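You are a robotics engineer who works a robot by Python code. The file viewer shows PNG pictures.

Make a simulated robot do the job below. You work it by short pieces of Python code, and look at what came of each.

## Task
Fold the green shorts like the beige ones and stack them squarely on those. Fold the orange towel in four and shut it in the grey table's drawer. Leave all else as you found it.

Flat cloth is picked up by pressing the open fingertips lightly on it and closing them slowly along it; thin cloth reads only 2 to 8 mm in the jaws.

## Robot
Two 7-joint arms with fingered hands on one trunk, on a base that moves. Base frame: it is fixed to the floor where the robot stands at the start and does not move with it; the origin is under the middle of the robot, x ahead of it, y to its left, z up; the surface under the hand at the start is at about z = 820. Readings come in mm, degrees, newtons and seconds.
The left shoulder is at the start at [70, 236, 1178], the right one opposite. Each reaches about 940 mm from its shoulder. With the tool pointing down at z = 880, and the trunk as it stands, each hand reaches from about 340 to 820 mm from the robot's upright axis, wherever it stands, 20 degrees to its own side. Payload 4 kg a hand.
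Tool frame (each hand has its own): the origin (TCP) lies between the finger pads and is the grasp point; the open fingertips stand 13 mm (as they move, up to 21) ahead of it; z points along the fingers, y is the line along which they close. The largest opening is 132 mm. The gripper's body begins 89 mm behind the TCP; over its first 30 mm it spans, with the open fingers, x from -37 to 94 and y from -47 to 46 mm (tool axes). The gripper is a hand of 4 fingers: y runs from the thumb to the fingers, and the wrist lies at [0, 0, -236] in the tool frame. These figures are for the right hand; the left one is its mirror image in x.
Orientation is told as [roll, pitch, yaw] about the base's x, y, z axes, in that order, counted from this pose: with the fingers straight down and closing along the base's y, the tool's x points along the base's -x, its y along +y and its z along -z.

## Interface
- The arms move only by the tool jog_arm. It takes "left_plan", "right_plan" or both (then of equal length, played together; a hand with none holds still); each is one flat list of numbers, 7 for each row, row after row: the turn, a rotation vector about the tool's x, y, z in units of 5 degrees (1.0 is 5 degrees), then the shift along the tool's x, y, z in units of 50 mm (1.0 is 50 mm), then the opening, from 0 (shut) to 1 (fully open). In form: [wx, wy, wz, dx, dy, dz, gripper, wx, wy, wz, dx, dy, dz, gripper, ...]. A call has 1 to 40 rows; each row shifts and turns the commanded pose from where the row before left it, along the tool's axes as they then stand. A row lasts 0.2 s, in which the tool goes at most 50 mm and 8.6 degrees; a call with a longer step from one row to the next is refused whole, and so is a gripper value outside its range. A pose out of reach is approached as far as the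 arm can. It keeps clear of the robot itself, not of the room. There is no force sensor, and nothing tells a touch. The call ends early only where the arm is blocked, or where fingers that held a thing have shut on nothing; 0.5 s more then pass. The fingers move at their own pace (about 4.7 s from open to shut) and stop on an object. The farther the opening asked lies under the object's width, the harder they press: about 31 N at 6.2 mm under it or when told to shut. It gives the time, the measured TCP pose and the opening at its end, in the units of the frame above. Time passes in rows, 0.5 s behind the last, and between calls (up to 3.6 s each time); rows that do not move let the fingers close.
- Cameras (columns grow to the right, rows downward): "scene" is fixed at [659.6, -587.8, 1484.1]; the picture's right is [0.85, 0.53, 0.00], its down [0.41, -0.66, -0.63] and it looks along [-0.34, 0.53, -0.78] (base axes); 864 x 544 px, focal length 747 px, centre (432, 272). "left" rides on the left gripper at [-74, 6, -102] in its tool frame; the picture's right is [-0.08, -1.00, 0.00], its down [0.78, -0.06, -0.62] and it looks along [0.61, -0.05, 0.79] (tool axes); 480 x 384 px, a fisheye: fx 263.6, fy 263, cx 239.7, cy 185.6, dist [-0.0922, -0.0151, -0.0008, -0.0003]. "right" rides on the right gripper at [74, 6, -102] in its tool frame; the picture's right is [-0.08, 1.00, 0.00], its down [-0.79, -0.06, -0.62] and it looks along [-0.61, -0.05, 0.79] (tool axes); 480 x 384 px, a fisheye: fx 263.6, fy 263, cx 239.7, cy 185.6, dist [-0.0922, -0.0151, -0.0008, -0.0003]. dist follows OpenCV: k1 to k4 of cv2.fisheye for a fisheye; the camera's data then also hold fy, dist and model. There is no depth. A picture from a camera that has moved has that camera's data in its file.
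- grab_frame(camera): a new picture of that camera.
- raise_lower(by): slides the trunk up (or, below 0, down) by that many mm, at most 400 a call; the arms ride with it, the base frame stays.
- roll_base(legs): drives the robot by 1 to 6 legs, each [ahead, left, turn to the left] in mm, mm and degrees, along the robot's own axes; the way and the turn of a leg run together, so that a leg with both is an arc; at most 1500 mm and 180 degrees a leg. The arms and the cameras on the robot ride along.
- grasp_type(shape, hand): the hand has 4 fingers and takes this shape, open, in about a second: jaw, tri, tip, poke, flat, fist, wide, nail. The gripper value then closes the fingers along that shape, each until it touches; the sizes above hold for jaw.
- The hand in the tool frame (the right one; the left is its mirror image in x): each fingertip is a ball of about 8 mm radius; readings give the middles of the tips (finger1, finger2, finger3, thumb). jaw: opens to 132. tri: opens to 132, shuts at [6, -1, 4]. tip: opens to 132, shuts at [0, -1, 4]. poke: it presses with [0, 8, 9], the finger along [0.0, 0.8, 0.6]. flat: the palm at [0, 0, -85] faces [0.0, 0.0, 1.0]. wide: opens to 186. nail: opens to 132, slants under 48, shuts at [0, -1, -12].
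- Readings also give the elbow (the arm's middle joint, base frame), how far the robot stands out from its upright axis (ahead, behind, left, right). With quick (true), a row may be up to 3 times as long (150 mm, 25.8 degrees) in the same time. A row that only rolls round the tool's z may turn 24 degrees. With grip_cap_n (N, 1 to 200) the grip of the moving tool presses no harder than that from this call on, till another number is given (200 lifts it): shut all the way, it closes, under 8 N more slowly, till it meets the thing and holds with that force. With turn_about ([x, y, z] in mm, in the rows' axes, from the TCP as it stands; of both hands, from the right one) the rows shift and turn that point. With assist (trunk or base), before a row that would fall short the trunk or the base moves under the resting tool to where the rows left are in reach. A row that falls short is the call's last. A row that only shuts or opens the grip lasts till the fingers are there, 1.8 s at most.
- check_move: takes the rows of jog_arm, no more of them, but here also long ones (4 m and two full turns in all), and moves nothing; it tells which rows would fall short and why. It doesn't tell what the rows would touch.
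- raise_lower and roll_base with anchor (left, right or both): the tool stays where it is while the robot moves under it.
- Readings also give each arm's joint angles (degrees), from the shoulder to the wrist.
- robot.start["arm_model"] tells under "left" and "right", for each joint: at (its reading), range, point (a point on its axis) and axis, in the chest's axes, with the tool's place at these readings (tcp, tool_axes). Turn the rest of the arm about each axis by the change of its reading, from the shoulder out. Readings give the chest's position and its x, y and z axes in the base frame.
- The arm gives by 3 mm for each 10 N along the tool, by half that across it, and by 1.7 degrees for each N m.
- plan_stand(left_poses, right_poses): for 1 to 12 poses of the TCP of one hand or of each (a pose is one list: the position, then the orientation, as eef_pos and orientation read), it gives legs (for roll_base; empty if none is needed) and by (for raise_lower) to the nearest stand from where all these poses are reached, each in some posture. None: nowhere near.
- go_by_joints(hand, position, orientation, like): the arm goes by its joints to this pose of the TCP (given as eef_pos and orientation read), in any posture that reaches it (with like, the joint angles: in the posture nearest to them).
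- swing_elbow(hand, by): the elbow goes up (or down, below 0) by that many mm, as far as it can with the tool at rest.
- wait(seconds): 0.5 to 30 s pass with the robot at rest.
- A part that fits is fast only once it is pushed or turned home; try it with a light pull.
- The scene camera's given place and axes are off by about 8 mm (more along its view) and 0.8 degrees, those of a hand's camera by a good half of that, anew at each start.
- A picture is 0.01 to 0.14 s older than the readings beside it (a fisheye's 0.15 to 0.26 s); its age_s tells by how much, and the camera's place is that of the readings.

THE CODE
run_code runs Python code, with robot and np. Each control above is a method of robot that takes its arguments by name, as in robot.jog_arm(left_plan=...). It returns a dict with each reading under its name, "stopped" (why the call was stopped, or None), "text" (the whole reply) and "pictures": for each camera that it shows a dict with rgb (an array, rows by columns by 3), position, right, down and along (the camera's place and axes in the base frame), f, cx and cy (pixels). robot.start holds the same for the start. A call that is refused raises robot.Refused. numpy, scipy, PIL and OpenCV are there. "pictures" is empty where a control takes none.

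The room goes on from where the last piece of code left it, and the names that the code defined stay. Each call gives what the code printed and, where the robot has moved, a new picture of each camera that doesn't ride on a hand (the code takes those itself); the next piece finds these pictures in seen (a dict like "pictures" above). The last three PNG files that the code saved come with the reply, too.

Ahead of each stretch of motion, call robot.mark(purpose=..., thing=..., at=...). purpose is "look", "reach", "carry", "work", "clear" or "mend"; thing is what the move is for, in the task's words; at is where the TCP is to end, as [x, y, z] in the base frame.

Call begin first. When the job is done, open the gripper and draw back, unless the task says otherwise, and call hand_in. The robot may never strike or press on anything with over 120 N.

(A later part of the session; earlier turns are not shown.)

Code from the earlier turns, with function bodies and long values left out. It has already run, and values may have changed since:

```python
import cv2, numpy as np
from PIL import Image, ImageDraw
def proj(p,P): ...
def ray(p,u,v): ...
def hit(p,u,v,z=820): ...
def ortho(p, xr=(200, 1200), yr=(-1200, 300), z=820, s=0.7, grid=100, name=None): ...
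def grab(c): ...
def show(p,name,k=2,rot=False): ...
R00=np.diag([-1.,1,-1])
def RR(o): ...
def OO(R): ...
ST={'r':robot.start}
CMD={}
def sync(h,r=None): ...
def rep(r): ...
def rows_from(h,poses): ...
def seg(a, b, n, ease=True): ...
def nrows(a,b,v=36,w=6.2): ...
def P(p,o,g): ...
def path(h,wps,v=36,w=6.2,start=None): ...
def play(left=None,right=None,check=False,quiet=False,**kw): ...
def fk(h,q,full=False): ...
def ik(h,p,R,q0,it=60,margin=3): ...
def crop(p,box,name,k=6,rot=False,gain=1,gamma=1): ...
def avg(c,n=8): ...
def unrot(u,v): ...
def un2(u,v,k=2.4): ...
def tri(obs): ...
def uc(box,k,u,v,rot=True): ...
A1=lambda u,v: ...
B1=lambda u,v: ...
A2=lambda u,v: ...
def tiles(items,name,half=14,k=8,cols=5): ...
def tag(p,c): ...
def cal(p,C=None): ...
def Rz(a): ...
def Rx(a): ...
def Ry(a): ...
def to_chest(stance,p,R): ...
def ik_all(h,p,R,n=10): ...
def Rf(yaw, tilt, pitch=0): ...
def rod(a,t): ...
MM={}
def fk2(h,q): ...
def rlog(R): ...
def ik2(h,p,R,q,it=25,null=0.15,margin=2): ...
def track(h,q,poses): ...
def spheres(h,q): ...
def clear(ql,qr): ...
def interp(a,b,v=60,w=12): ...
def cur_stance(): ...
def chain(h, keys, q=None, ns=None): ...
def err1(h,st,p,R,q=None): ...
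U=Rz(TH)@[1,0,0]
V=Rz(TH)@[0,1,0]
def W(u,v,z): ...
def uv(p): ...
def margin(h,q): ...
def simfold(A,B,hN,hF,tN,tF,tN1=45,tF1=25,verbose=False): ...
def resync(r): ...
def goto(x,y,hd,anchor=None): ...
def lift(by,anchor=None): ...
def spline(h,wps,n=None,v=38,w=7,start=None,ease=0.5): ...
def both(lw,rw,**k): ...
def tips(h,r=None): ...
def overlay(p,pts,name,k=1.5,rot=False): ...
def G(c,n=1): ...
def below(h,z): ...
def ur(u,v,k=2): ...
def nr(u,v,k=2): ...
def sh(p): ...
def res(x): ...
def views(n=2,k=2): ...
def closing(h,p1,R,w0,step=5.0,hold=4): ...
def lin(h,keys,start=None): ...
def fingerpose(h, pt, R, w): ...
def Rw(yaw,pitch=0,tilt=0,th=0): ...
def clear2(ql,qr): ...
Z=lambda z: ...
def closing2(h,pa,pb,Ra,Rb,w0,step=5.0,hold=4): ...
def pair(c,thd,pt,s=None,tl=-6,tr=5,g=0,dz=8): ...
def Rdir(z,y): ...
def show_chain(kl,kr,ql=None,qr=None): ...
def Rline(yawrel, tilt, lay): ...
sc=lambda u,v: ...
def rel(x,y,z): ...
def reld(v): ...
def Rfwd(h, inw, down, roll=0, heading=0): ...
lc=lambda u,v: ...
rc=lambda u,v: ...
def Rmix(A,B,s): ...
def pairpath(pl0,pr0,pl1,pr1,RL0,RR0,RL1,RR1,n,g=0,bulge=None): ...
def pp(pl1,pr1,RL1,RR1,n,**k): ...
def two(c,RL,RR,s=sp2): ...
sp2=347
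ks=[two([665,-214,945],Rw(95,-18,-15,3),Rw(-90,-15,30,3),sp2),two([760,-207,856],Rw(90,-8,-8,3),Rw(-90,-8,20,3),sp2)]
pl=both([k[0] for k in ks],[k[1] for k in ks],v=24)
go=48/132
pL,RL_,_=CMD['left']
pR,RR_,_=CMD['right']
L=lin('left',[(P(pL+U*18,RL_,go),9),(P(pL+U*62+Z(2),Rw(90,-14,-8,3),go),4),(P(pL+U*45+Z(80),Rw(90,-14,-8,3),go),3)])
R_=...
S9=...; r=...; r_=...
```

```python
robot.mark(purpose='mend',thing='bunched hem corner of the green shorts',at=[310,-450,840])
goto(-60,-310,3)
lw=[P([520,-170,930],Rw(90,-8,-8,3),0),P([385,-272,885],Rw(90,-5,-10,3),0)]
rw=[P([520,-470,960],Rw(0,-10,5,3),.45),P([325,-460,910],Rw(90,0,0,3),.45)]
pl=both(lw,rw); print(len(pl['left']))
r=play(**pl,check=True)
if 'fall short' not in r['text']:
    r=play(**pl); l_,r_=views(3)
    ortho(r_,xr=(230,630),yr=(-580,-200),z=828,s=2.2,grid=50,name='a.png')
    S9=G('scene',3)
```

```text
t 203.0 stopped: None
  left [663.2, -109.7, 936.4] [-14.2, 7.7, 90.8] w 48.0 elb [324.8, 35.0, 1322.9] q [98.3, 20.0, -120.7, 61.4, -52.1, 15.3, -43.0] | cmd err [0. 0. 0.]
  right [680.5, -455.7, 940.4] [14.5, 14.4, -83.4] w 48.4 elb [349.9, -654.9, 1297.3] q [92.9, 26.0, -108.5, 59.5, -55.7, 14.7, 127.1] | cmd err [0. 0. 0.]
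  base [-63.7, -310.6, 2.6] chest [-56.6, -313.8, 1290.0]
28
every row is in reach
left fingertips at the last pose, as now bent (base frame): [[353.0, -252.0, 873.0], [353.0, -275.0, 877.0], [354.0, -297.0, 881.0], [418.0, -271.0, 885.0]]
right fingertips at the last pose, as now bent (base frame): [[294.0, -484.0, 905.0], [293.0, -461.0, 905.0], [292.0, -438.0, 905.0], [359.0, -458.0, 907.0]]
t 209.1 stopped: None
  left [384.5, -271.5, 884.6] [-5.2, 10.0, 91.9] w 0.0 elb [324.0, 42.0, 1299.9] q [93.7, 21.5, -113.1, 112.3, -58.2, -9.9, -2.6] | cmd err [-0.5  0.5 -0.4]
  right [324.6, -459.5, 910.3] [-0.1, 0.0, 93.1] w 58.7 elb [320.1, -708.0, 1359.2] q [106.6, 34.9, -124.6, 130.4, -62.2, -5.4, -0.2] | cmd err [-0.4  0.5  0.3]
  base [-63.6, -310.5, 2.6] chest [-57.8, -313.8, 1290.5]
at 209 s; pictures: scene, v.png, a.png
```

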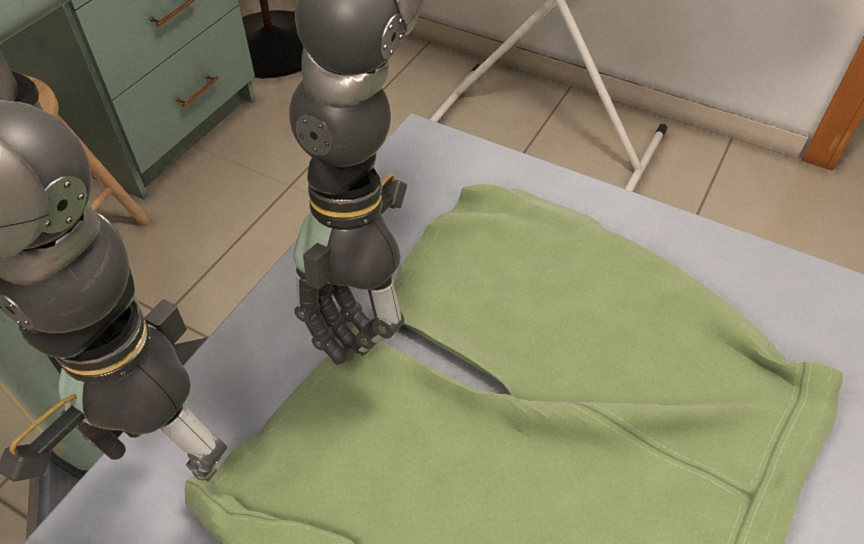

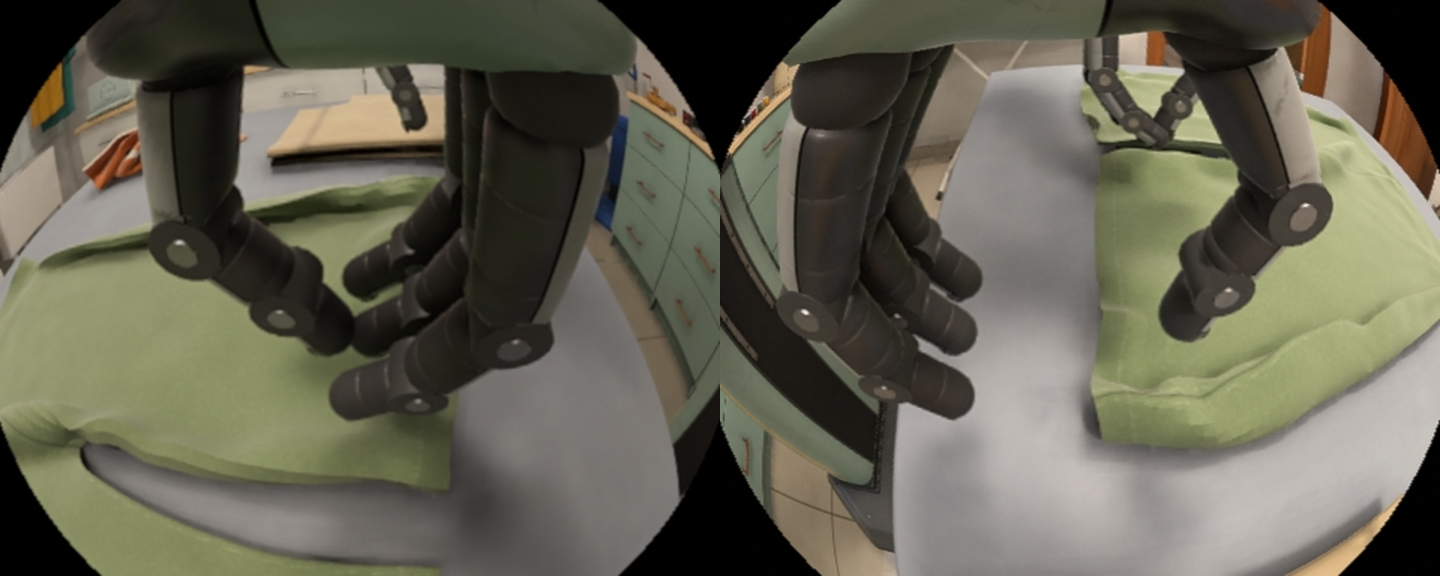

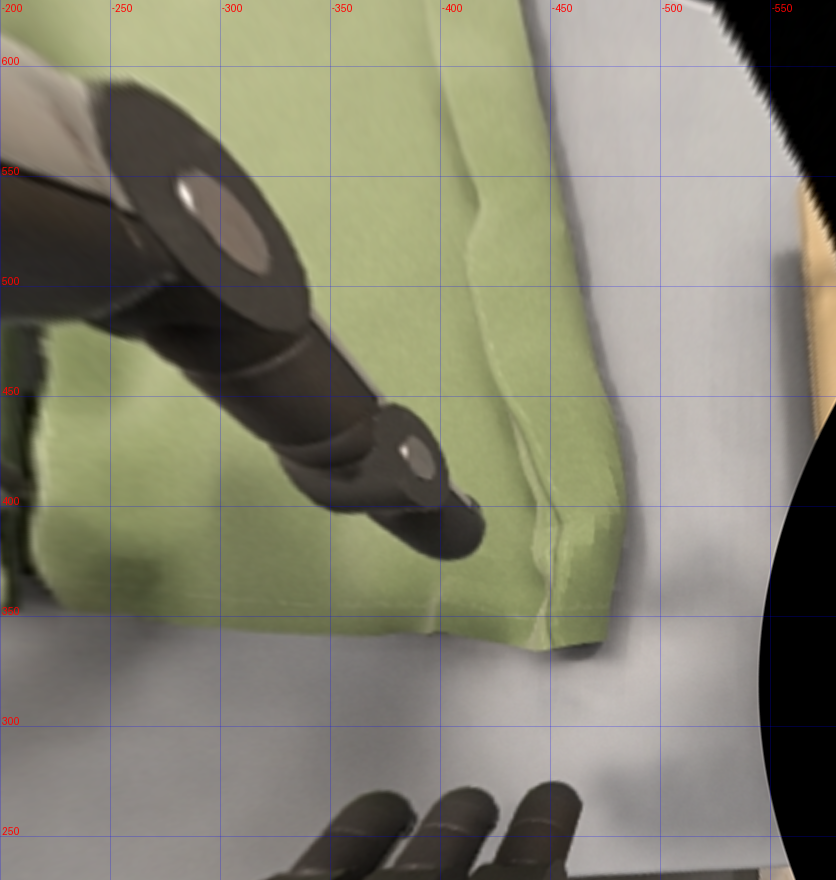

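```python
robot.mark(purpose='mend',thing='folded side strip of the green shorts',at=[505,-500,850])
RS=Rw(180,0,25,3); wS=70
def thumbpose(pt,R,w): return np.asarray(pt,float)-R@np.array([0,-(w/2+9),2.8])
RP=Rw(90,0,-8,3)
lw=[P([470,-283,875],RP,0),P([478,-285,850],RP,0),P([478,-285,836],RP,0)]
t0=np.array([503,-383,0.])
rw=[P(thumbpose(t0+[-20,-10,880],RS,wS),Rmix(CMD['right'][1],RS,.9),wS/132),P(thumbpose(t0+Z(852),RS,wS),RS,wS/132),P(thumbpose(t0+Z(837),RS,wS),RS,wS/132)]
pl=both(lw,rw,ease=0.9)
r=play(left=pl['left']+[lw[-1]],right=pl['right']+[P(thumbpose([510,-530,838],RS,wS),RS,wS/132)],check=True)
if 'fall short' not in r['text']:
    r=play(**pl); print(tips('left').round(1),tips('right').round(1)); l_,r_=views(2)
```

```text
every row is in reach
left fingertips at the last pose, as now bent (base frame): [[474.0, -263.0, 828.0], [471.0, -286.0, 830.0], [476.0, -309.0, 834.0], [486.0, -285.0, 833.0]]
right fingertips at the last pose, as now bent (base frame): [[537.0, -601.0, 802.0], [514.0, -603.0, 801.0], [491.0, -604.0, 801.0], [510.0, -534.0, 836.0]]
t 213.2 stopped: stopped in row 18 (right hand): the arm was blocked; the commanded pose is now the measured one
  left [478.8, -284.6, 837.3] [0.0, 8.3, 92.9] w 0.0 elb [340.0, -22.0, 1272.0] q [89.8, 10.6, -116.5, 81.7, -55.7, 5.9, -17.3] | cmd err [0.8 0.4 1.3]
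  right [508.8, -426.5, 857.6] [-21.4, 0.0, -178.0] w 64.0 elb [327.0, -706.9, 1299.9] q [96.0, 34.8, -125.8, 90.0, -39.2, 16.4, -120.7] | cmd err [ 3.7 -2.5 36.7]
  base [-63.5, -310.5, 2.6] chest [-59.0, -313.0, 1287.3]
t: 213.2
left_eef_pos: [478.8, -284.6, 837.3]
left_orientation: [0.0, 8.3, 92.9]
left_grip_width: 0.0
left_shape: jaw
left_fingertips: [[-22.8, -2.9, 2.2], [0.4, 7.9, 5.8], [23.9, -5.0, 3.4], [-0.2, -5.5, 1.7]]
left_joint angles: [89.8, 10.6, -116.5, 81.7, -55.7, 5.9, -17.3]
left_elbow: [340.0, -22.0, 1272.0]
right_eef_pos: [508.8, -426.5, 857.6]
right_orientation: [-21.4, 0.0, -178.0]
right_grip_width: 64.0
right_shape: jaw
right_fingertips: [[23.1, 39.9, 6.7], [-0.5, 40.9, 6.4], [-23.5, 40.0, 6.2], [0.0, -40.9, 3.0]]
right_joint angles: [96.0, 34.8, -125.8, 90.0, -39.2, 16.4, -120.7]
right_elbow: [327.0, -706.9, 1299.9]
left joints allow a turn about the tool's z of: [170.0, -200.0]
right joints allow a turn about the tool's z of: [320.0, -60.0]
trunk travel left (down, up): [-768.0, 172.0]
robot x, y, heading: [-63.5, -310.5, 2.6]
stands out: [660.0, 290.0, 350.0, 500.0]
chest position: [-59.0, -313.0, 1287.3]
chest axes: [[0.9988, 0.0485, -0.0027], [-0.0485, 0.9988, -0.0001], [0.0027, 0.0002, 1.0]]
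stopped in row 18 (right hand): the arm was blocked; the commanded pose is now the measured one
[[ 480.6 -262.2  831.8]
 [ 471.  -286.2  831.6]
 [ 485.  -308.5  837.4]
 [ 484.3 -284.4  835.6]] [[ 533.1 -460.4  836.8]
 [ 509.5 -462.2  836.7]
 [ 486.5 -462.3  837.2]
 [ 507.4 -387.3  869.7]]
at 213 s; pictures: scene, v.png
```

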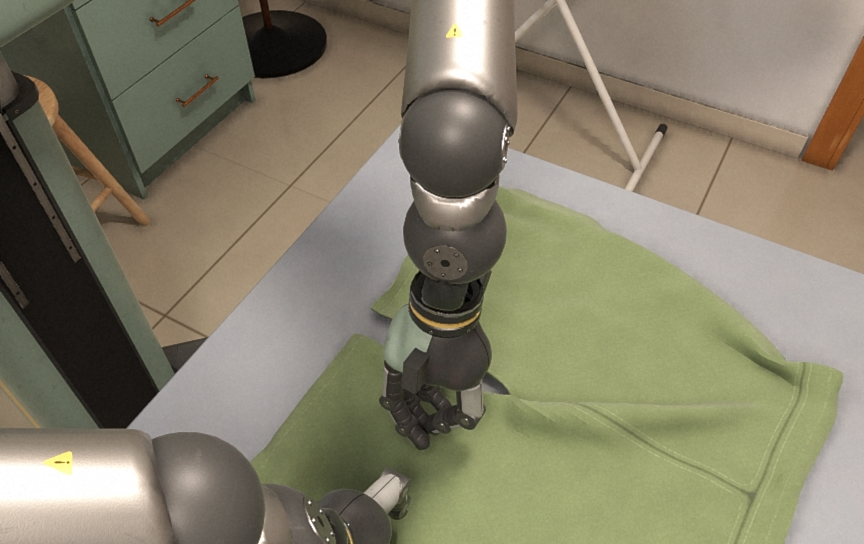

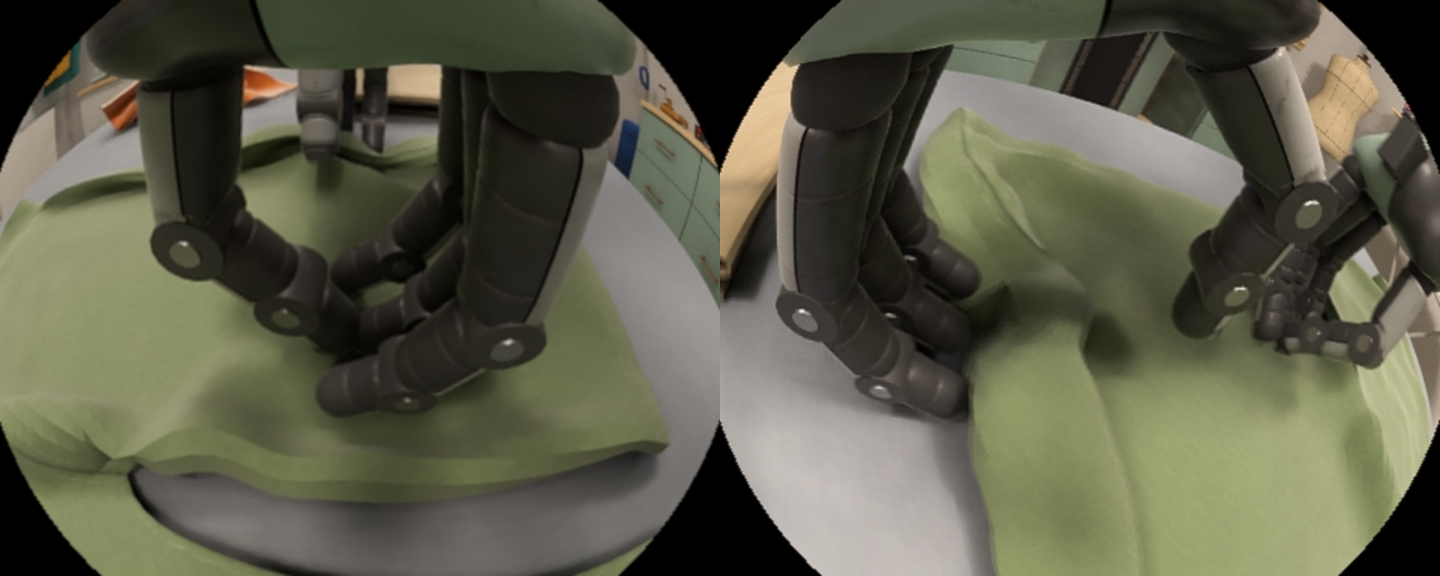

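```python
def handpts(h,p,R,g):
    w=g*132; m=1 if h=='right' else -1; s=w/132; P_=[]
    for x in (-23,0,23):
        P_+=[(x,w/2+8,5,8),(x,30+48*s,-12-8*s,9),(x,46+26*s,-40-12*s,10)]
    P_+=[(0,-(w/2+9),3,9.5),(0,-(28+52*s),-14-8*s,10),(0,-(46+28*s),-42-10*s,11)]
    P_+=[(m*x,y,z,0) for x in (-37,40) for y in (-47,46) for z in (-89,-119)]+[(m*94,y,z,0) for y in (-12,24) for z in (-85,-120)]+[(0,0,-236,60)]
    A=np.array(P_,float); Q=np.asarray(p)+A[:,:3]@R.T; return Q,A[:,3]
def floor_at(Q):
    u=(Q-np.array([196.7,105.4,0]))@U; v=(Q-np.array([196.7,105.4,0]))@V
    z=np.where((u>-5)&(u<715)&(v<5)&(v>-1035),822.,0.)
    return np.where((Q[:,0]>238)&(Q[:,0]<525)&(Q[:,1]<-550)&(Q[:,1]>-870),STACK[0],z)
STACK=[850.]
def lowest(h,poses):
    out=[]
    for p,R,g in poses:
        Q,r=handpts(h,p,R,g); out.append((Q[:,2]-r-floor_at(Q)).min())
    return np.array(out)
_play=play
def play(left=None,right=None,check=False,press=4,**kw):
    for h,v in (('left',left),('right',right)):
        if v:
            lo=lowest(h,v)
            if check: print(h,'lowest clearance',lo.min().round(1),'at row',int(lo.argmin())+1)
            if lo.min()<-press:
                if check: return {'text':'fall short: guard'}
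                raise RuntimeError(f'guard: {h} goes {lo.min():.1f} below the surface in row {lo.argmin()+1}')
    return _play(left=left,right=right,check=check,**kw)
def go_(left=None,right=None,press=4,**kw):
    r=play(left=left,right=right,check=True,press=press)
    if 'fall short' in r['text']: print('NOT RUN'); return None
    return play(left=left,right=right,press=press,**kw)
RS=Rw(90,0.7,0,8); gS=120/132; pS=np.array([520,-383,0.])
RP=Rw(90,0,-22,3)
rw=[P(CMD['right'][0]+Z(40),Rw(170,0,15,3),gS),P(pS+Z(880),RS,gS),P(pS+Z(852),RS,gS),P(pS+Z(839),RS,gS)]
R_=spline('right',rw,ease=.9)
L=lin('left',[(P([478,-283,841],RP,0),5)])
r=go_(left=L,right=R_,press=5)
if r: print(tips('left').round(1),tips('right').round(1)); l_,r_=views(2)
```

```text
left lowest clearance -2.3 at row 5
right lowest clearance 3.7 at row 18
every row is in reach
left fingertips at the last pose, as now bent (base frame): [[480.0, -264.0, 831.0], [469.0, -287.0, 836.0], [484.0, -307.0, 847.0], [482.0, -285.0, 839.0]]
right fingertips at the last pose, as now bent (base frame): [[482.0, -412.0, 826.0], [480.0, -389.0, 827.0], [477.0, -366.0, 828.0], [559.0, -378.0, 828.0]]
t 220.1 stopped: None
  left [477.2, -284.9, 841.3] [-0.4, 22.1, 92.7] w 0.0 elb [322.0, 44.2, 1254.0] q [86.4, 22.0, -113.5, 87.7, -44.6, 6.1, -23.4] | cmd err [-0.8 -1.9  0.3]
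  right [520.1, -382.7, 842.8] [-0.2, -1.2, 98.3] w 119.7 elb [361.9, -598.9, 1267.1] q [88.6, 16.3, -113.5, 76.0, -65.3, 4.8, -34.6] | cmd err [0.1 0.3 3.8]
  base [-64.0, -310.8, 2.5] chest [-61.1, -313.1, 1287.6]
[[ 480.8 -265.1  831.7]
 [ 469.5 -287.8  836. ]
 [ 484.9 -306.6  846.9]
 [ 482.7 -285.1  839.7]] [[ 454.9 -415.7  837.5]
 [ 451.4 -393.1  837.3]
 [ 449.7 -369.4  838. ]
 [ 589.4 -372.8  839.9]]
at 220 s; pictures: scene, v.png
```

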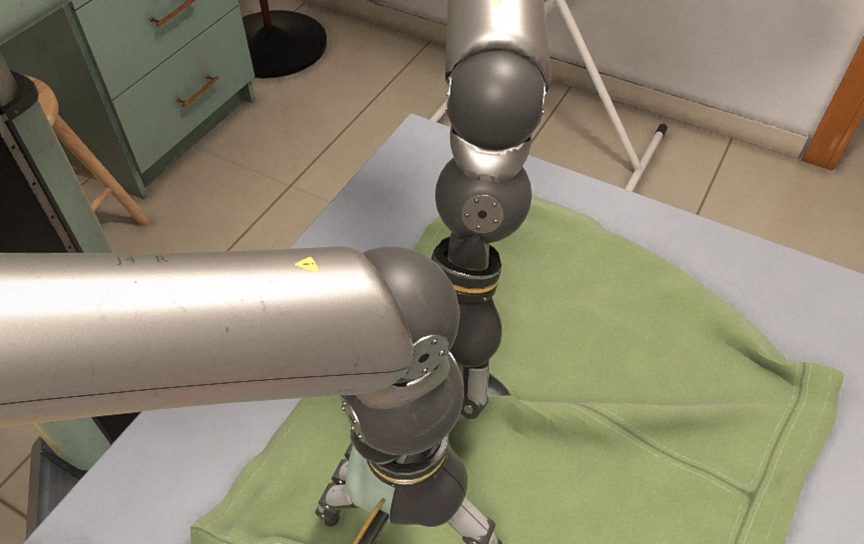

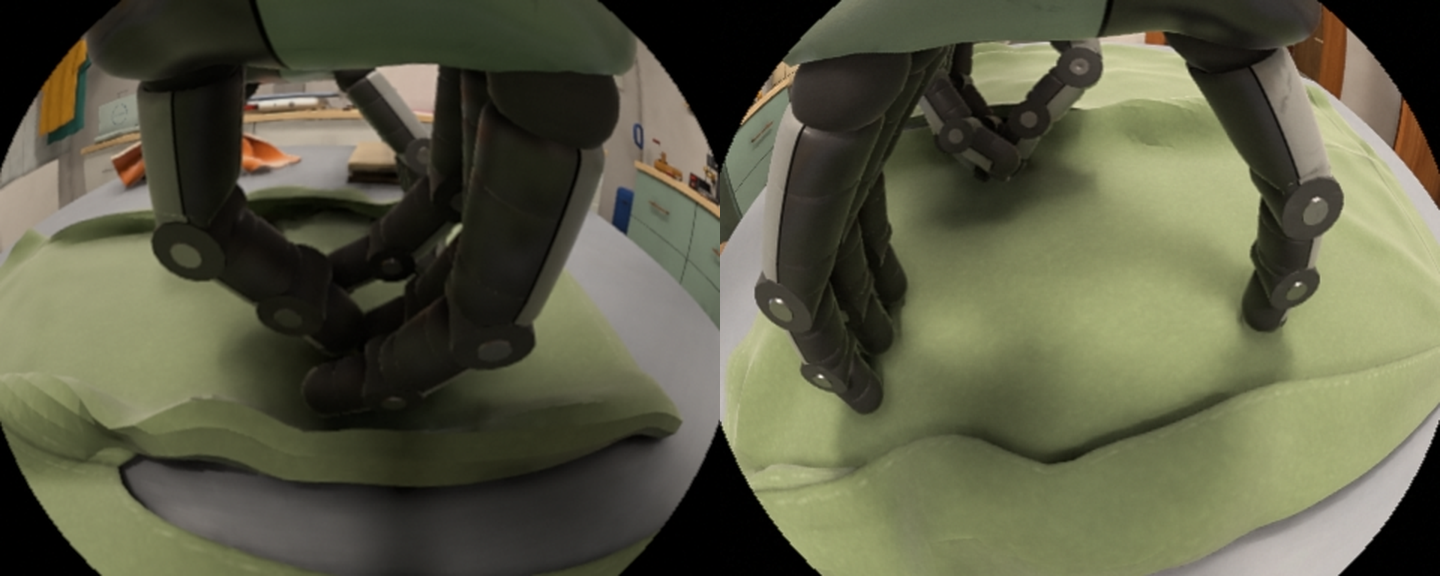

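```python
RS=Rw(90,0,0,8)
R_=lin('right',[(P(pS+Z(845.3),RS,gS),2),(P(pS+[4,-108,845.3],RS,gS),9),(P(pS+[6,-122,860],RS,gS),1),(P(pS+[6,-125,915],RS,gS),2)])
L=lin('left',[(P([478,-283,837.5],RP,0),2)])
r=go_(left=L,right=R_,press=7)
if r: l_,r_=views(2)
```

```text
left lowest clearance -5.8 at row 2
right lowest clearance 7.2 at row 1
every row is in reach
left fingertips at the last pose, as now bent (base frame): [[481.0, -264.0, 827.0], [469.0, -287.0, 832.0], [484.0, -307.0, 844.0], [482.0, -285.0, 836.0]]
right fingertips at the last pose, as now bent (base frame): [[460.0, -543.0, 898.0], [458.0, -520.0, 899.0], [455.0, -497.0, 900.0], [595.0, -500.0, 901.0]]
t 225.5 stopped: None
  left [478.6, -285.5, 838.9] [-0.5, 22.0, 92.7] w 0.0 elb [322.0, 44.2, 1254.0] q [86.2, 22.0, -113.6, 87.8, -44.5, 5.7, -23.4] | cmd err [ 0.6 -2.5  1.4]
  right [524.7, -510.4, 904.2] [-0.1, -1.7, 98.1] w 121.4 elb [327.1, -705.0, 1314.1] q [97.2, 34.7, -114.7, 87.3, -68.3, 7.8, -42.7] | cmd err [ -1.3  -2.4 -10.8]
  base [-63.9, -310.8, 2.5] chest [-57.9, -314.0, 1288.6]
at 226 s; pictures: scene, v.png
```

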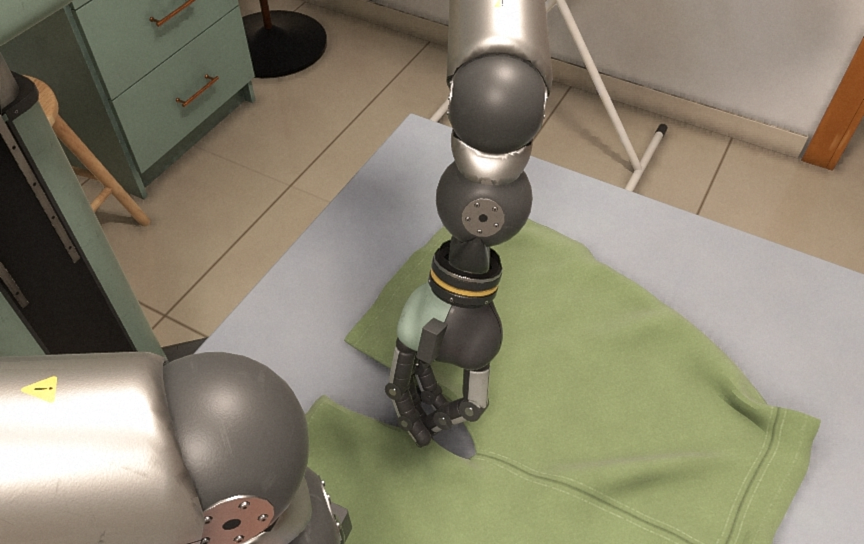

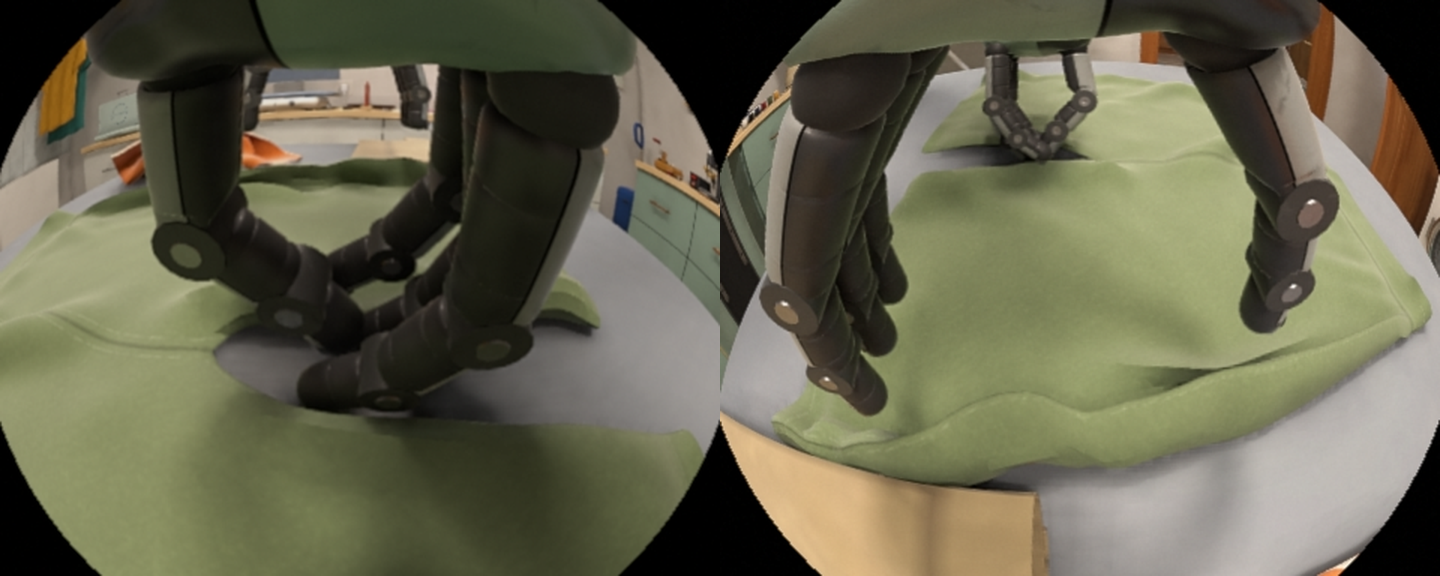

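```python
resync(ST['r'])
s_=G('scene',3); l_,r_=views(3)
Image.fromarray(s_['rgb']).resize((1296,816),Image.LANCZOS).save('s.png')
ortho(s_,(150,1000),(-750,150),z=824,s=1.1,name='o.png')
print(CMD)
```

```text
{'left': [array([ 478.6, -285.5,  838.9]), array([[ 0.04367634, -0.99869785,  0.02636256],
       [-0.92615456, -0.05037005, -0.37376541],
       [ 0.37460659, -0.0080911 , -0.92714855]]), 0], 'right': [array([ 524.7, -510.4,  904.2]), array([[ 0.14083922, -0.99002945, -0.00245209],
       [-0.98958791, -0.14084976,  0.02961616],
       [-0.02966624, -0.00174456, -0.99955834]]), 0.9090909090909091]}
at 228 s; pictures: v.png, s.png, o.png
```

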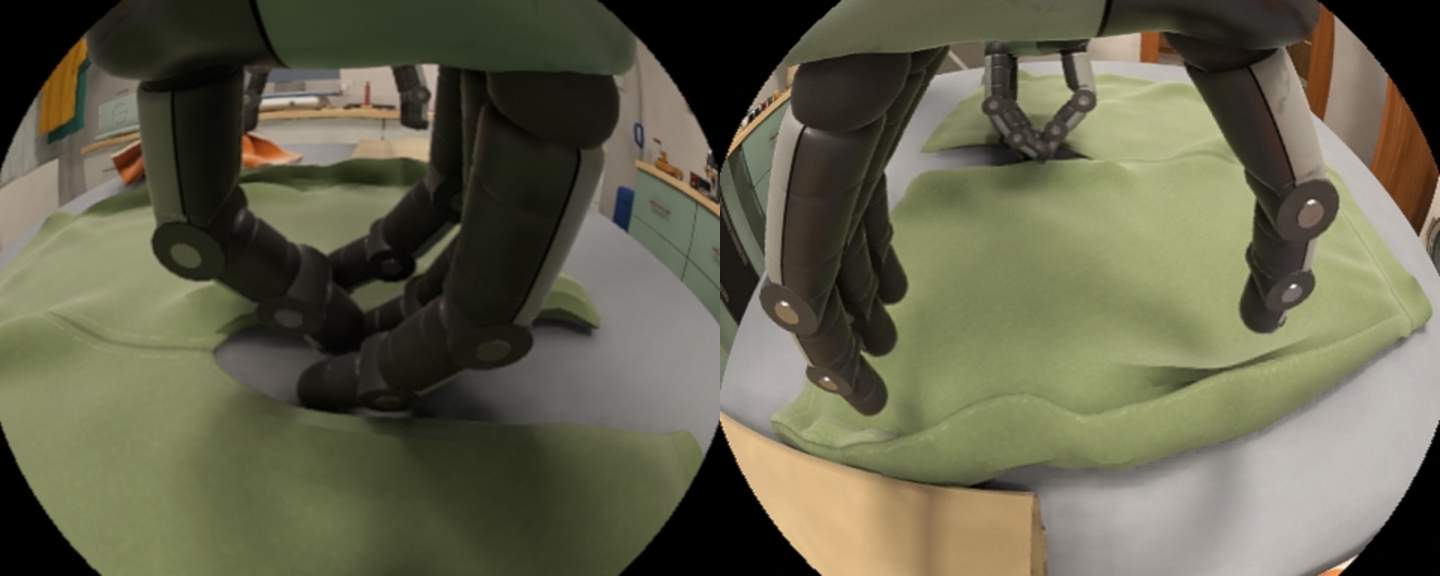

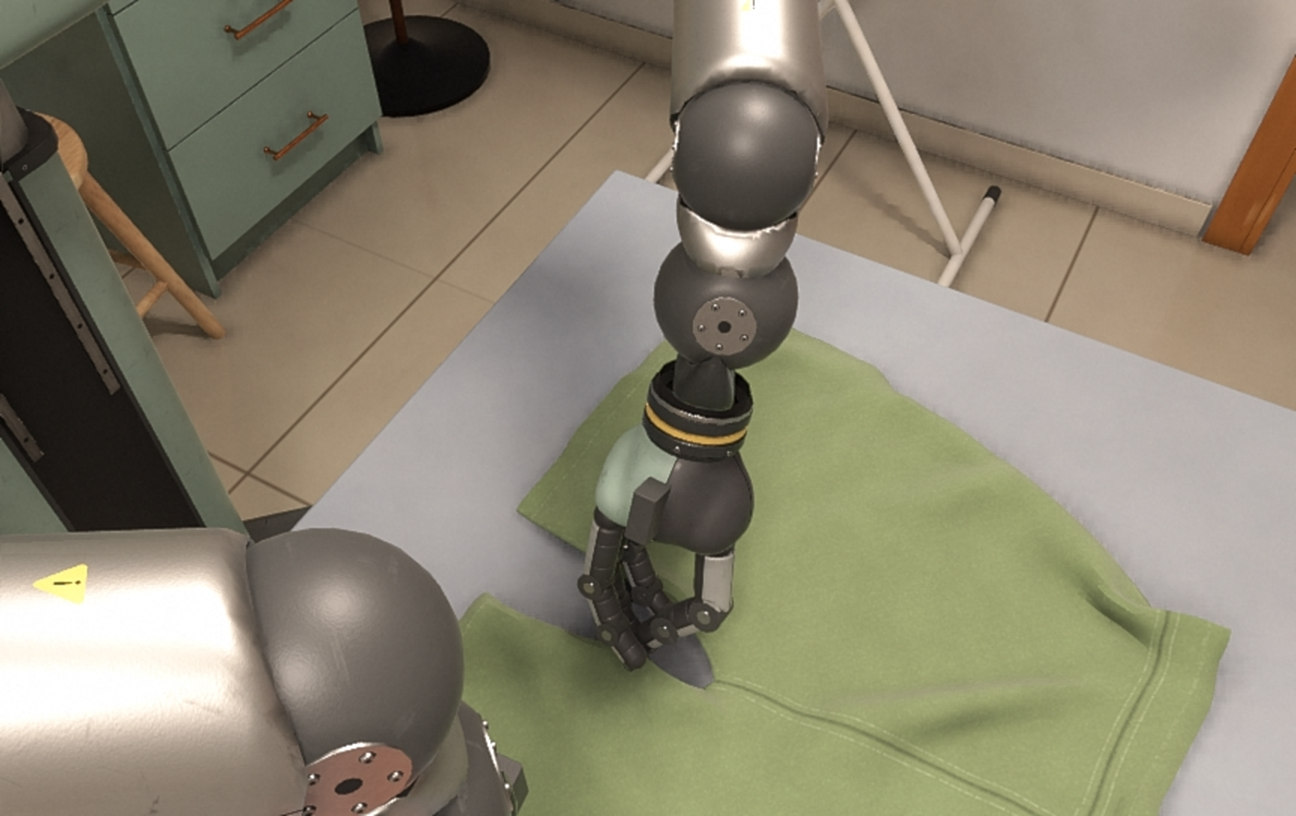

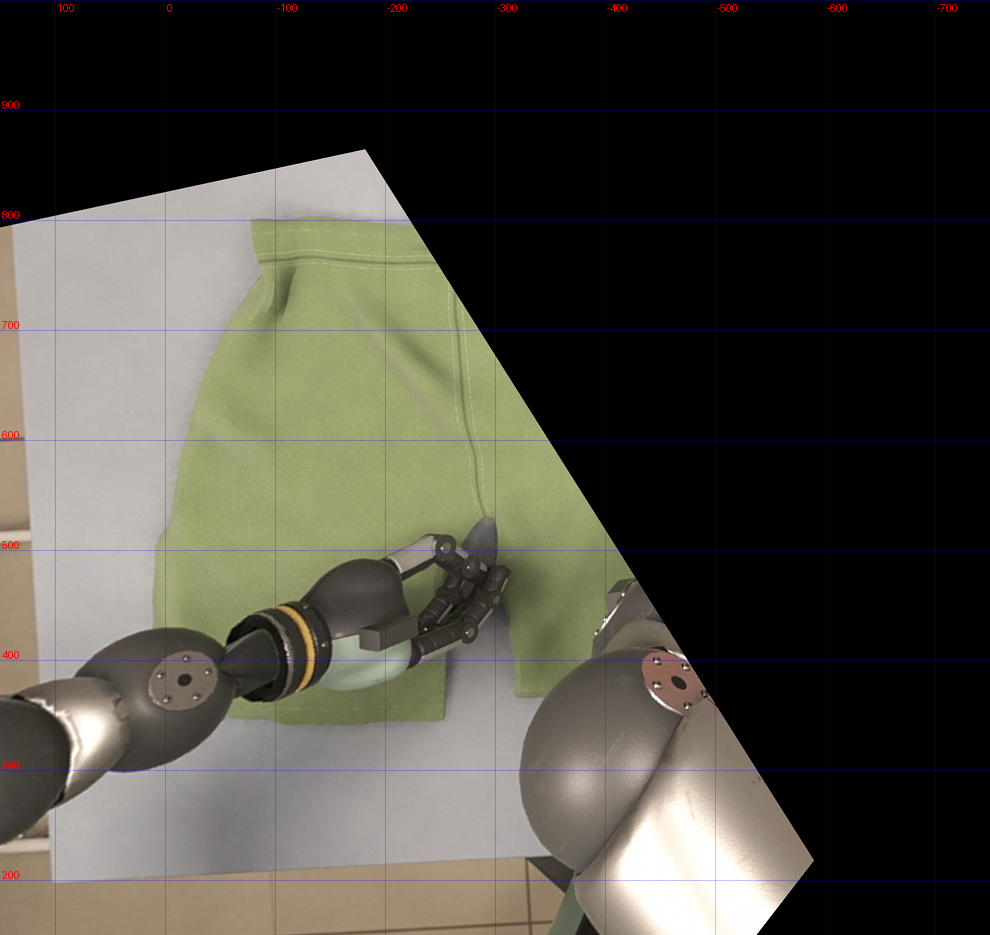

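```python
ortho(r_,(200,950),(-750,-100),z=826,s=1.3,grid=50,name='o.png')
crop(r_,(0,0,480,384),'c.png',k=3,rot=True)
print(r_['position'],r_['along'])
```

```text
[ 531.30294767 -582.73072121 1001.04866298] [-0.03424573  0.63948189 -0.76804306]
at 228 s; pictures: o.png, c.png
```

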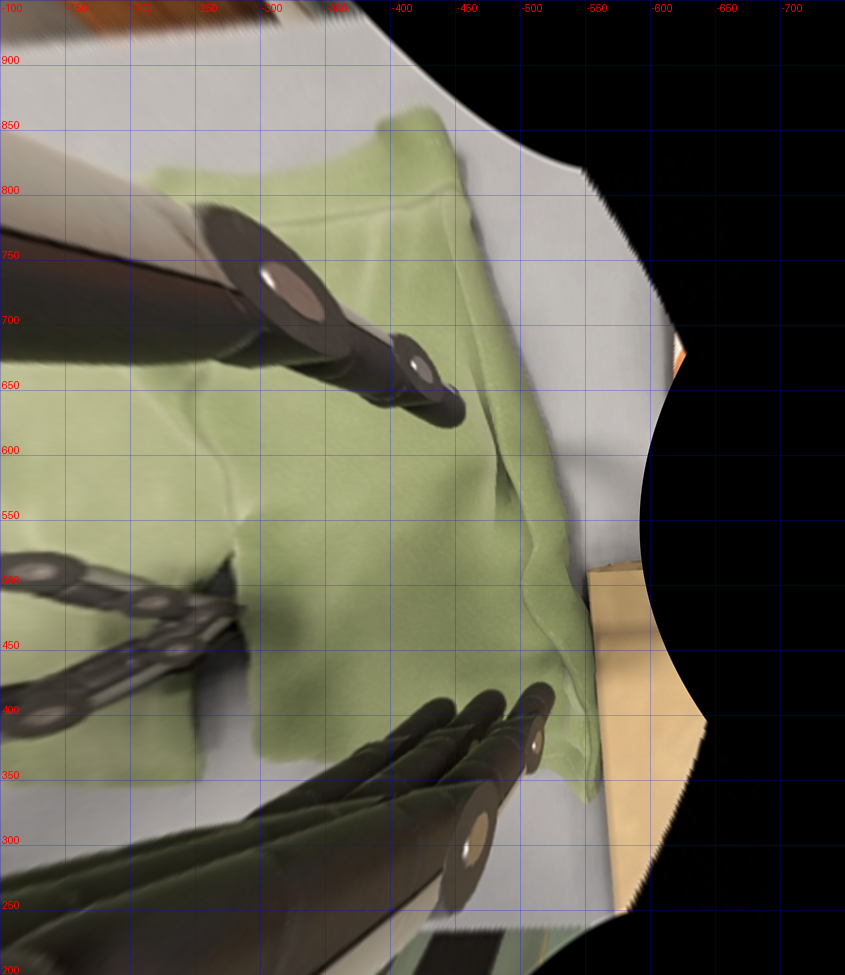

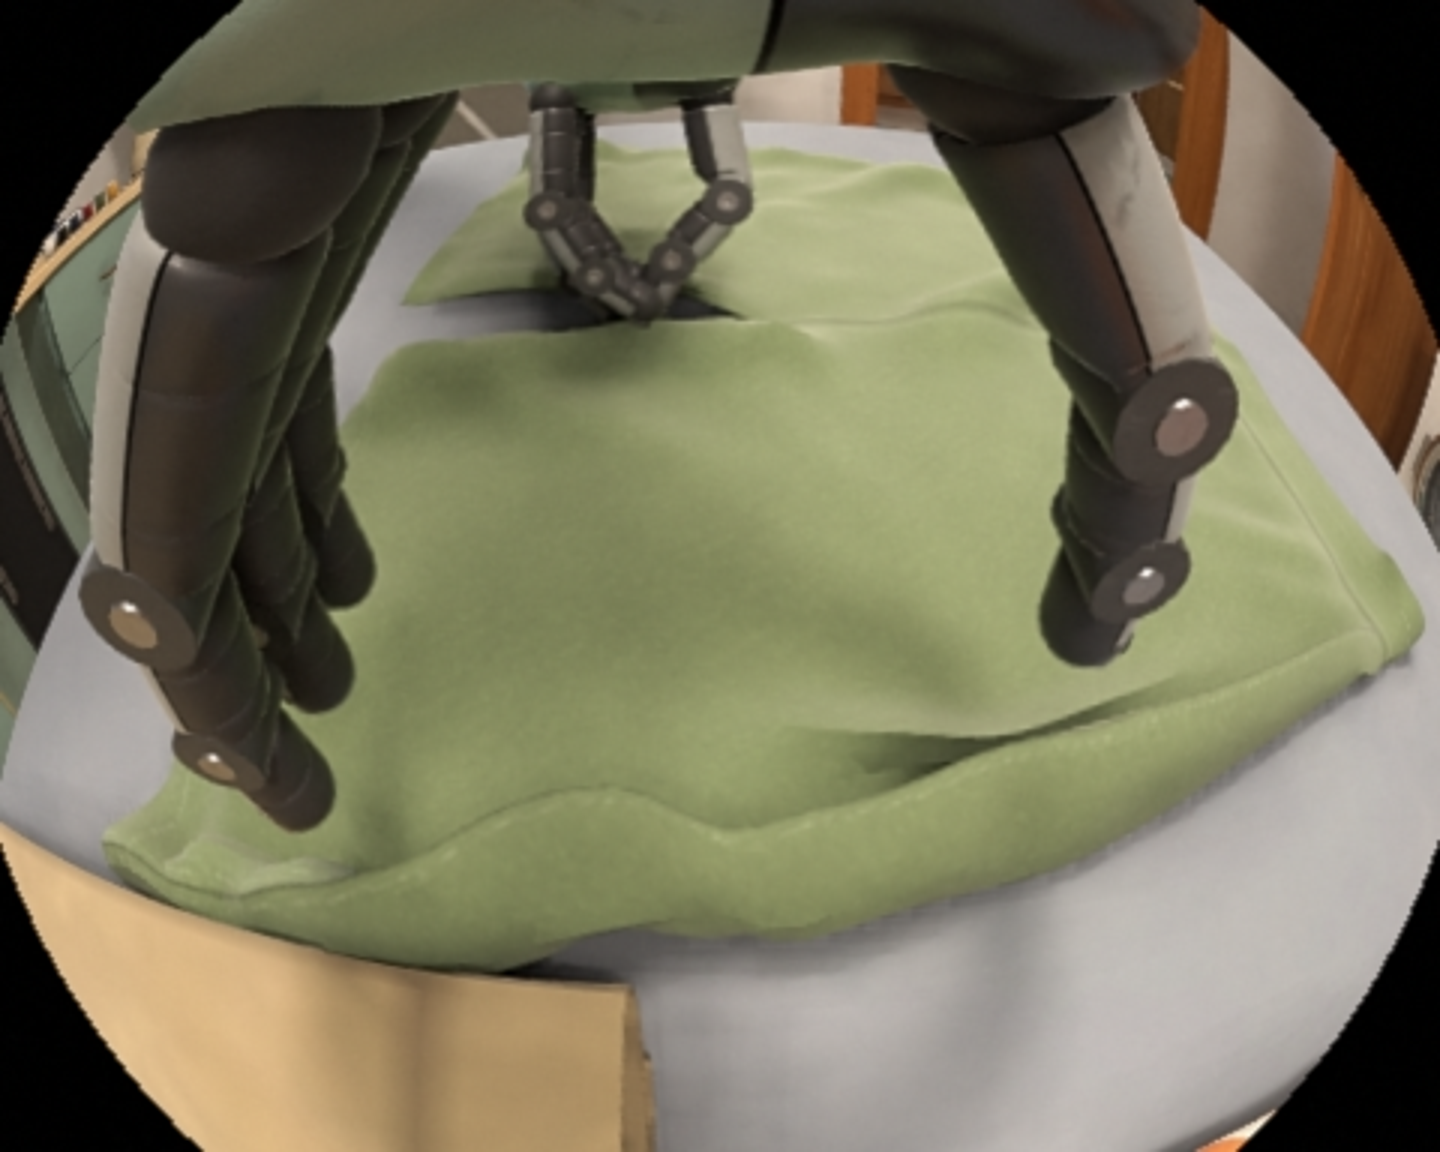

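```python
print(l_['position'])
crop(l_,(130,220,380,330),'c.png',k=6,rot=True)
```

```text
[ 463.52872713 -182.22827643  909.13974748]
at 228 s; pictures: c.png
```

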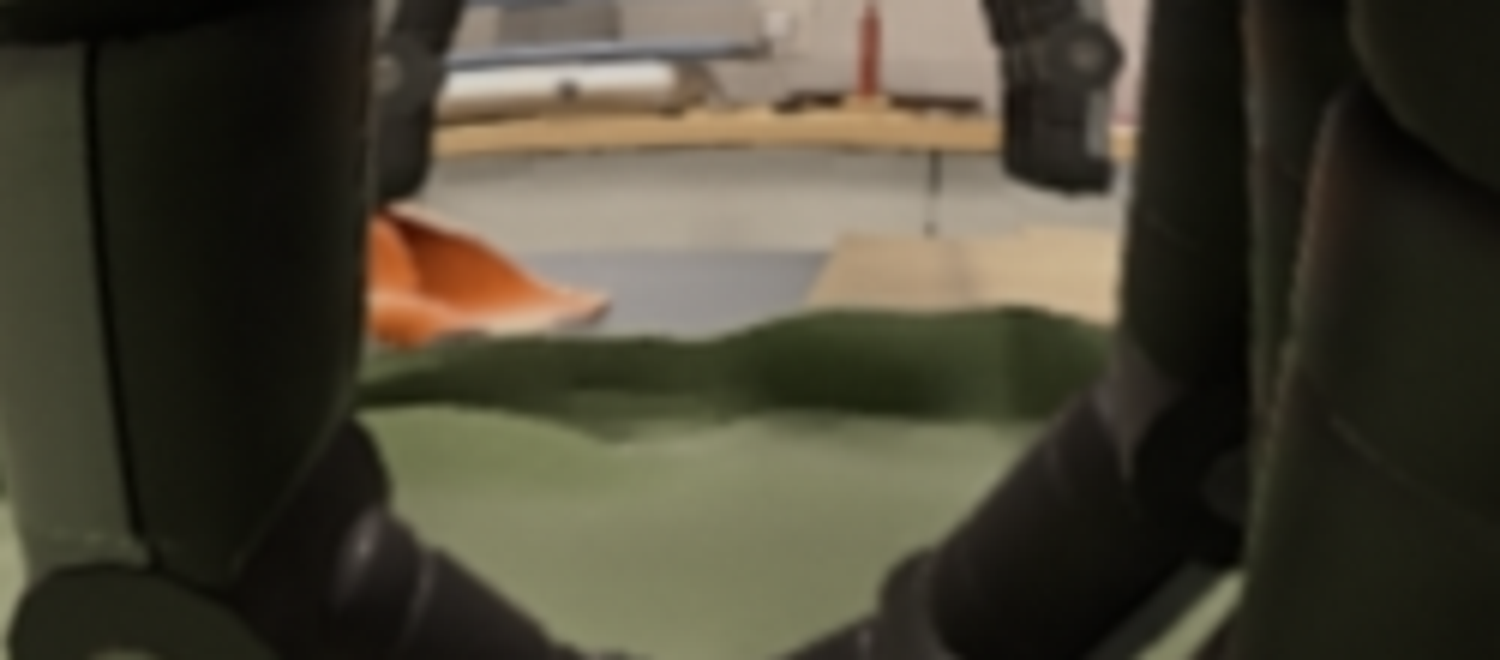

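```python
box=(130,220,380,330)
sil=np.array([uc(box,6,*q) for q in [(360,378),(450,342),(560,338),(700,342),(760,325),(830,310),(950,312),(1030,310),(1110,345)]])
o_=np.argsort(sil[:,0]); sil=sil[o_]
for q in [(250,900),(360,872),(450,828),(540,792),(610,787),(720,830),(850,808),(1000,752),(1150,710),(1270,665),(1345,632)]:
    u,v=ur(*q,3); best=None
    for z in np.arange(824,880,1.):
        X=hit(r_,u,v,z); a,b,_=proj(l_,X)
        if sil[0,0]<=a<=sil[-1,0]:
            e=abs(b-np.interp(a,sil[:,0],sil[:,1]))
            if best is None or e<best[0]: best=(round(float(e),1),X.round())
    print(q,best,hit(r_,u,v,842).round())
for q in [(490,972),(620,930),(800,935),(1000,870),(1200,765),(1380,670),(1422,620),(1380,550),(105,835),(400,345)]:
    print(q,hit(r_,*ur(*q,3),826).round(),hit(r_,*ur(*q,3),840).round())
```

```text
(250, 900) (24.3, array([ 443., -560.,  878.])) [ 417. -554.  842.]
(360, 872) (0.2, array([ 450., -540.,  847.])) [ 447. -538.  842.]
(450, 828) (0.3, array([ 472., -527.,  853.])) [ 468. -523.  842.]
(540, 792) (0.3, array([ 491., -517.,  854.])) [ 487. -511.  842.]
(610, 787) (0.4, array([ 505., -514.,  854.])) [ 503. -508.  842.]
(720, 830) (0.2, array([ 528., -519.,  847.])) [ 528. -517.  842.]
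(850, 808) (0.3, array([ 556., -513.,  848.])) [ 557. -510.  842.]
(1000, 752) (0.1, array([ 592., -499.,  848.])) [ 594. -496.  842.]
(1150, 710) None [ 642. -484.  842.]
(1270, 665) None [ 698. -469.  842.]
(1345, 632) None [ 752. -454.  842.]
(490, 972) [ 478. -553.  826.] [ 482. -556.  840.]
(620, 930) [ 507. -538.  826.] [ 509. -542.  840.]
(800, 935) [ 548. -537.  826.] [ 546. -540.  840.]
(1000, 870) [ 597. -521.  826.] [ 592. -526.  840.]
(1200, 765) [ 668. -494.  826.] [ 657. -501.  840.]
(1380, 670) [ 794. -460.  826.] [ 773. -470.  840.]
(1422, 620) [ 862. -432.  826.] [ 836. -444.  840.]
(1380, 550) [ 846. -388.  826.] [ 820. -404.  840.]
(105, 835) [ 333. -550.  826.] [ 349. -553.  840.]
(400, 345) [ 367. -296.  826.] [ 380. -319.  840.]
at 228 s; pictures: none, as the robot has not moved
```

```python
def Re(yaw,tilt=0,pitch=0):   # hand yawed first; tilt about the edge direction (fingers toward the thumb side for tilt>0 at yaw~180)
    return Rz(yaw-180)@Ry(pitch)@Rx(tilt)@Rz(180)@R00
S0=cur_stance()
for S1,S2,S3 in [((90,-270,0,1290),(60,100,-35,1290),(60,-250,-35,1290)),((90,-270,0,1290),(40,60,-35,1290),(40,-250,-35,1290)),((90,-270,0,1290),(60,150,-45,1290),(40,-200,-30,1290))]:
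    print(S1,S2,S3)
    kl=[(S0,[585,-110,900],Re(165)),(S1,[735,-80,835],Re(165)),(S1,[735,-65,850],Re(165)),(S2,[735,-65,850],Re(165)),(S2,[735,-65,850],Re(165)),(S2,[735,0,870],Re(168)),(S2,[745,-190,1010],Re(180,10)),(S3,[745,-190,1010],Re(180,10)),(S3,[760,-380,855],Re(195,45))]
    kr=[(S0,[560,-470,900],Rw(90,0,0,12)),(S1,[710,-430,845],Rw(90,0,0,12)),(S1,[730,-540,845],Rw(90,0,0,12)),(S2,[400,-150,930],Re(150)),(S2,[385,0,835],Re(178)),(S2,[385,100,870],Re(178)),(S2,[375,-200,1120],Re(180,20)),(S3,[375,-200,1120],Re(180,20)),(S3,[390,-480,855],Re(190,50))]
    show_chain(kl,kr)
print([ (MM[h][5],MM[h][6]) for h in ('left','right')])
```

```text
(90, -270, 0, 1290) (60, 100, -35, 1290) (60, -250, -35, 1290)
  L [  90.   17. -108.   56.  -75.   10.   23.] 0 0  R [  95.   23. -116.   74.  -69.   11.  -48.] 0 0 (218, (9, 9))
  L [  84.   17. -110.   53.  -69.    8.   24.] 0 0  R [  89.   17. -117.   65.  -65.   10.  -52.] 0 0 (209, (9, 9))
  L [  85.   19. -110.   55.  -70.    8.   23.] 0 0  R [  89.   26. -118.   59.  -64.   14.  -65.] 0 0 (327, (9, 9))
  L [  83.   24. -104.   53.  -73.    5.   51.] 0 0  R [ 101.   11. -112.  109.  -68.    4.  -88.] 0 0 (203, (7, 9))
  L [  83.   24. -105.   53.  -72.    6.   51.] 0 0  R [  90.  -12. -117.  100.  -63.   -4. -102.] 0 0 (108, (3, 9))
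  L [  86.   36. -104.   68.  -74.    3.   56.] 0 0  R [  78.  -21. -101.   92.  -82.  -11. -100.] 6 6 (53, (2, 9))
  L [ 103.   -6. -145.   35.  -71.   51.   77.] 45 45  R [ 116.   35. -101.  112.  -70.   36. -132.] 0 0 (112, (8, 17))
  L [ 118.   48. -132.   87.  -81.   16.   67.] 14 0  R [118.  -9. -88. 109. -56.  24. -84.] 0 0 (70, (1, 14))
  L [  87.    1. -145.   37.  -82.   32.   80.] 112 112  R [  84.   23. -121.   85.  -37.   44. -155.] 0 0 (166, (17, 17))
(90, -270, 0, 1290) (40, 60, -35, 1290) (40, -250, -35, 1290)
  L [  90.   17. -108.   56.  -75.   10.   23.] 0 0  R [  95.   23. -116.   74.  -69.   11.  -48.] 0 0 (218, (9, 9))
  L [  84.   17. -110.   53.  -69.    8.   24.] 0 0  R [  89.   17. -117.   65.  -65.   10.  -52.] 0 0 (209, (9, 9))
  L [  85.   19. -110.   55.  -70.    8.   23.] 0 0  R [  89.   26. -118.   59.  -64.   14.  -65.] 0 0 (327, (9, 9))
  L [  84.   29. -105.   55.  -72.    6.   48.] 0 0  R [ 101.    4. -111.  105.  -68.    6.  -85.] 0 0 (195, (3, 9))
  L [  84.   29. -105.   55.  -72.    6.   48.] 0 0  R [  90.  -19. -117.   93.  -63.   -1. -101.] 0 0 (87, (2, 9))
  L [  86.   41. -105.   68.  -73.    4.   52.] 0 0  R [  74.  -21.  -98.   89.  -82.  -15. -104.] 34 34 (66, (2, 9))
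  L [  99.   -5. -145.   25.  -79.   50.   64.] 34 34  R [ 114.   29.  -98.  111.  -69.   34. -126.] 0 0 (99, (7, 17))
  L [ 117.   47. -132.   81.  -81.   17.   63.] 17 0  R [117. -10. -89. 105. -56.  26. -87.] 0 0 (73, (1, 14))
  L [  86.    1. -145.   34.  -82.   31.   77.] 121 121  R [  84.   20. -122.   80.  -37.   47. -155.] 0 0 (164, (17, 17))
(90, -270, 0, 1290) (60, 150, -45, 1290) (40, -200, -30, 1290)
  L [  90.   17. -108.   56.  -75.   10.   23.] 0 0  R [  95.   23. -116.   74.  -69.   11.  -48.] 0 0 (218, (9, 9))
  L [  84.   17. -110.   53.  -69.    8.   24.] 0 0  R [  89.   17. -117.   65.  -65.   10.  -52.] 0 0 (209, (9, 9))
  L [  85.   19. -110.   55.  -70.    8.   23.] 0 0  R [  89.   26. -118.   59.  -64.   14.  -65.] 0 0 (327, (9, 9))
  L [  83.   33. -104.   58.  -72.    4.   56.] 0 0  R [ 101.    5. -113.   99.  -67.    8. -101.] 0 0 (208, (17, 17))
  L [  83.   33. -104.   58.  -72.    5.   56.] 0 0  R [  91.  -15. -118.   96.  -62.   -2. -113.] 0 0 (126, (2, 9))
  L [  86.   46. -104.   73.  -73.    2.   61.] 0 0  R [  78.  -21. -101.   92.  -82.  -12. -110.] 11 11 (78, (2, 9))
  L [ 103.    2. -145.   36.  -72.   49.   78.] 40 40  R [ 117.   23. -106.   97.  -70.   41. -146.] 0 0 (120, (8, 17))
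  L [ 111.   31. -129.   69.  -80.   22.   63.] 6 0  R [116.   2. -90. 113. -58.  24. -88.] 0 0 (112, (2, 13))
  L [  85.   -8. -145.   28.  -82.   32.   77.] 153 153  R [  84.   29. -122.   80.  -41.   49. -161.] 0 0 (171, (17, 17))
[(array([ -66.,  -23., -147.,    2.,  -84., -115., -172.]), array([170., 147., 147., 144.,  84., 115., 172.])), (array([ -66.,  -23., -147.,    2.,  -84., -115., -172.]), array([170., 147., 147., 144.,  84., 115., 172.]))]
at 228 s; pictures: none, as the robot has not moved
```

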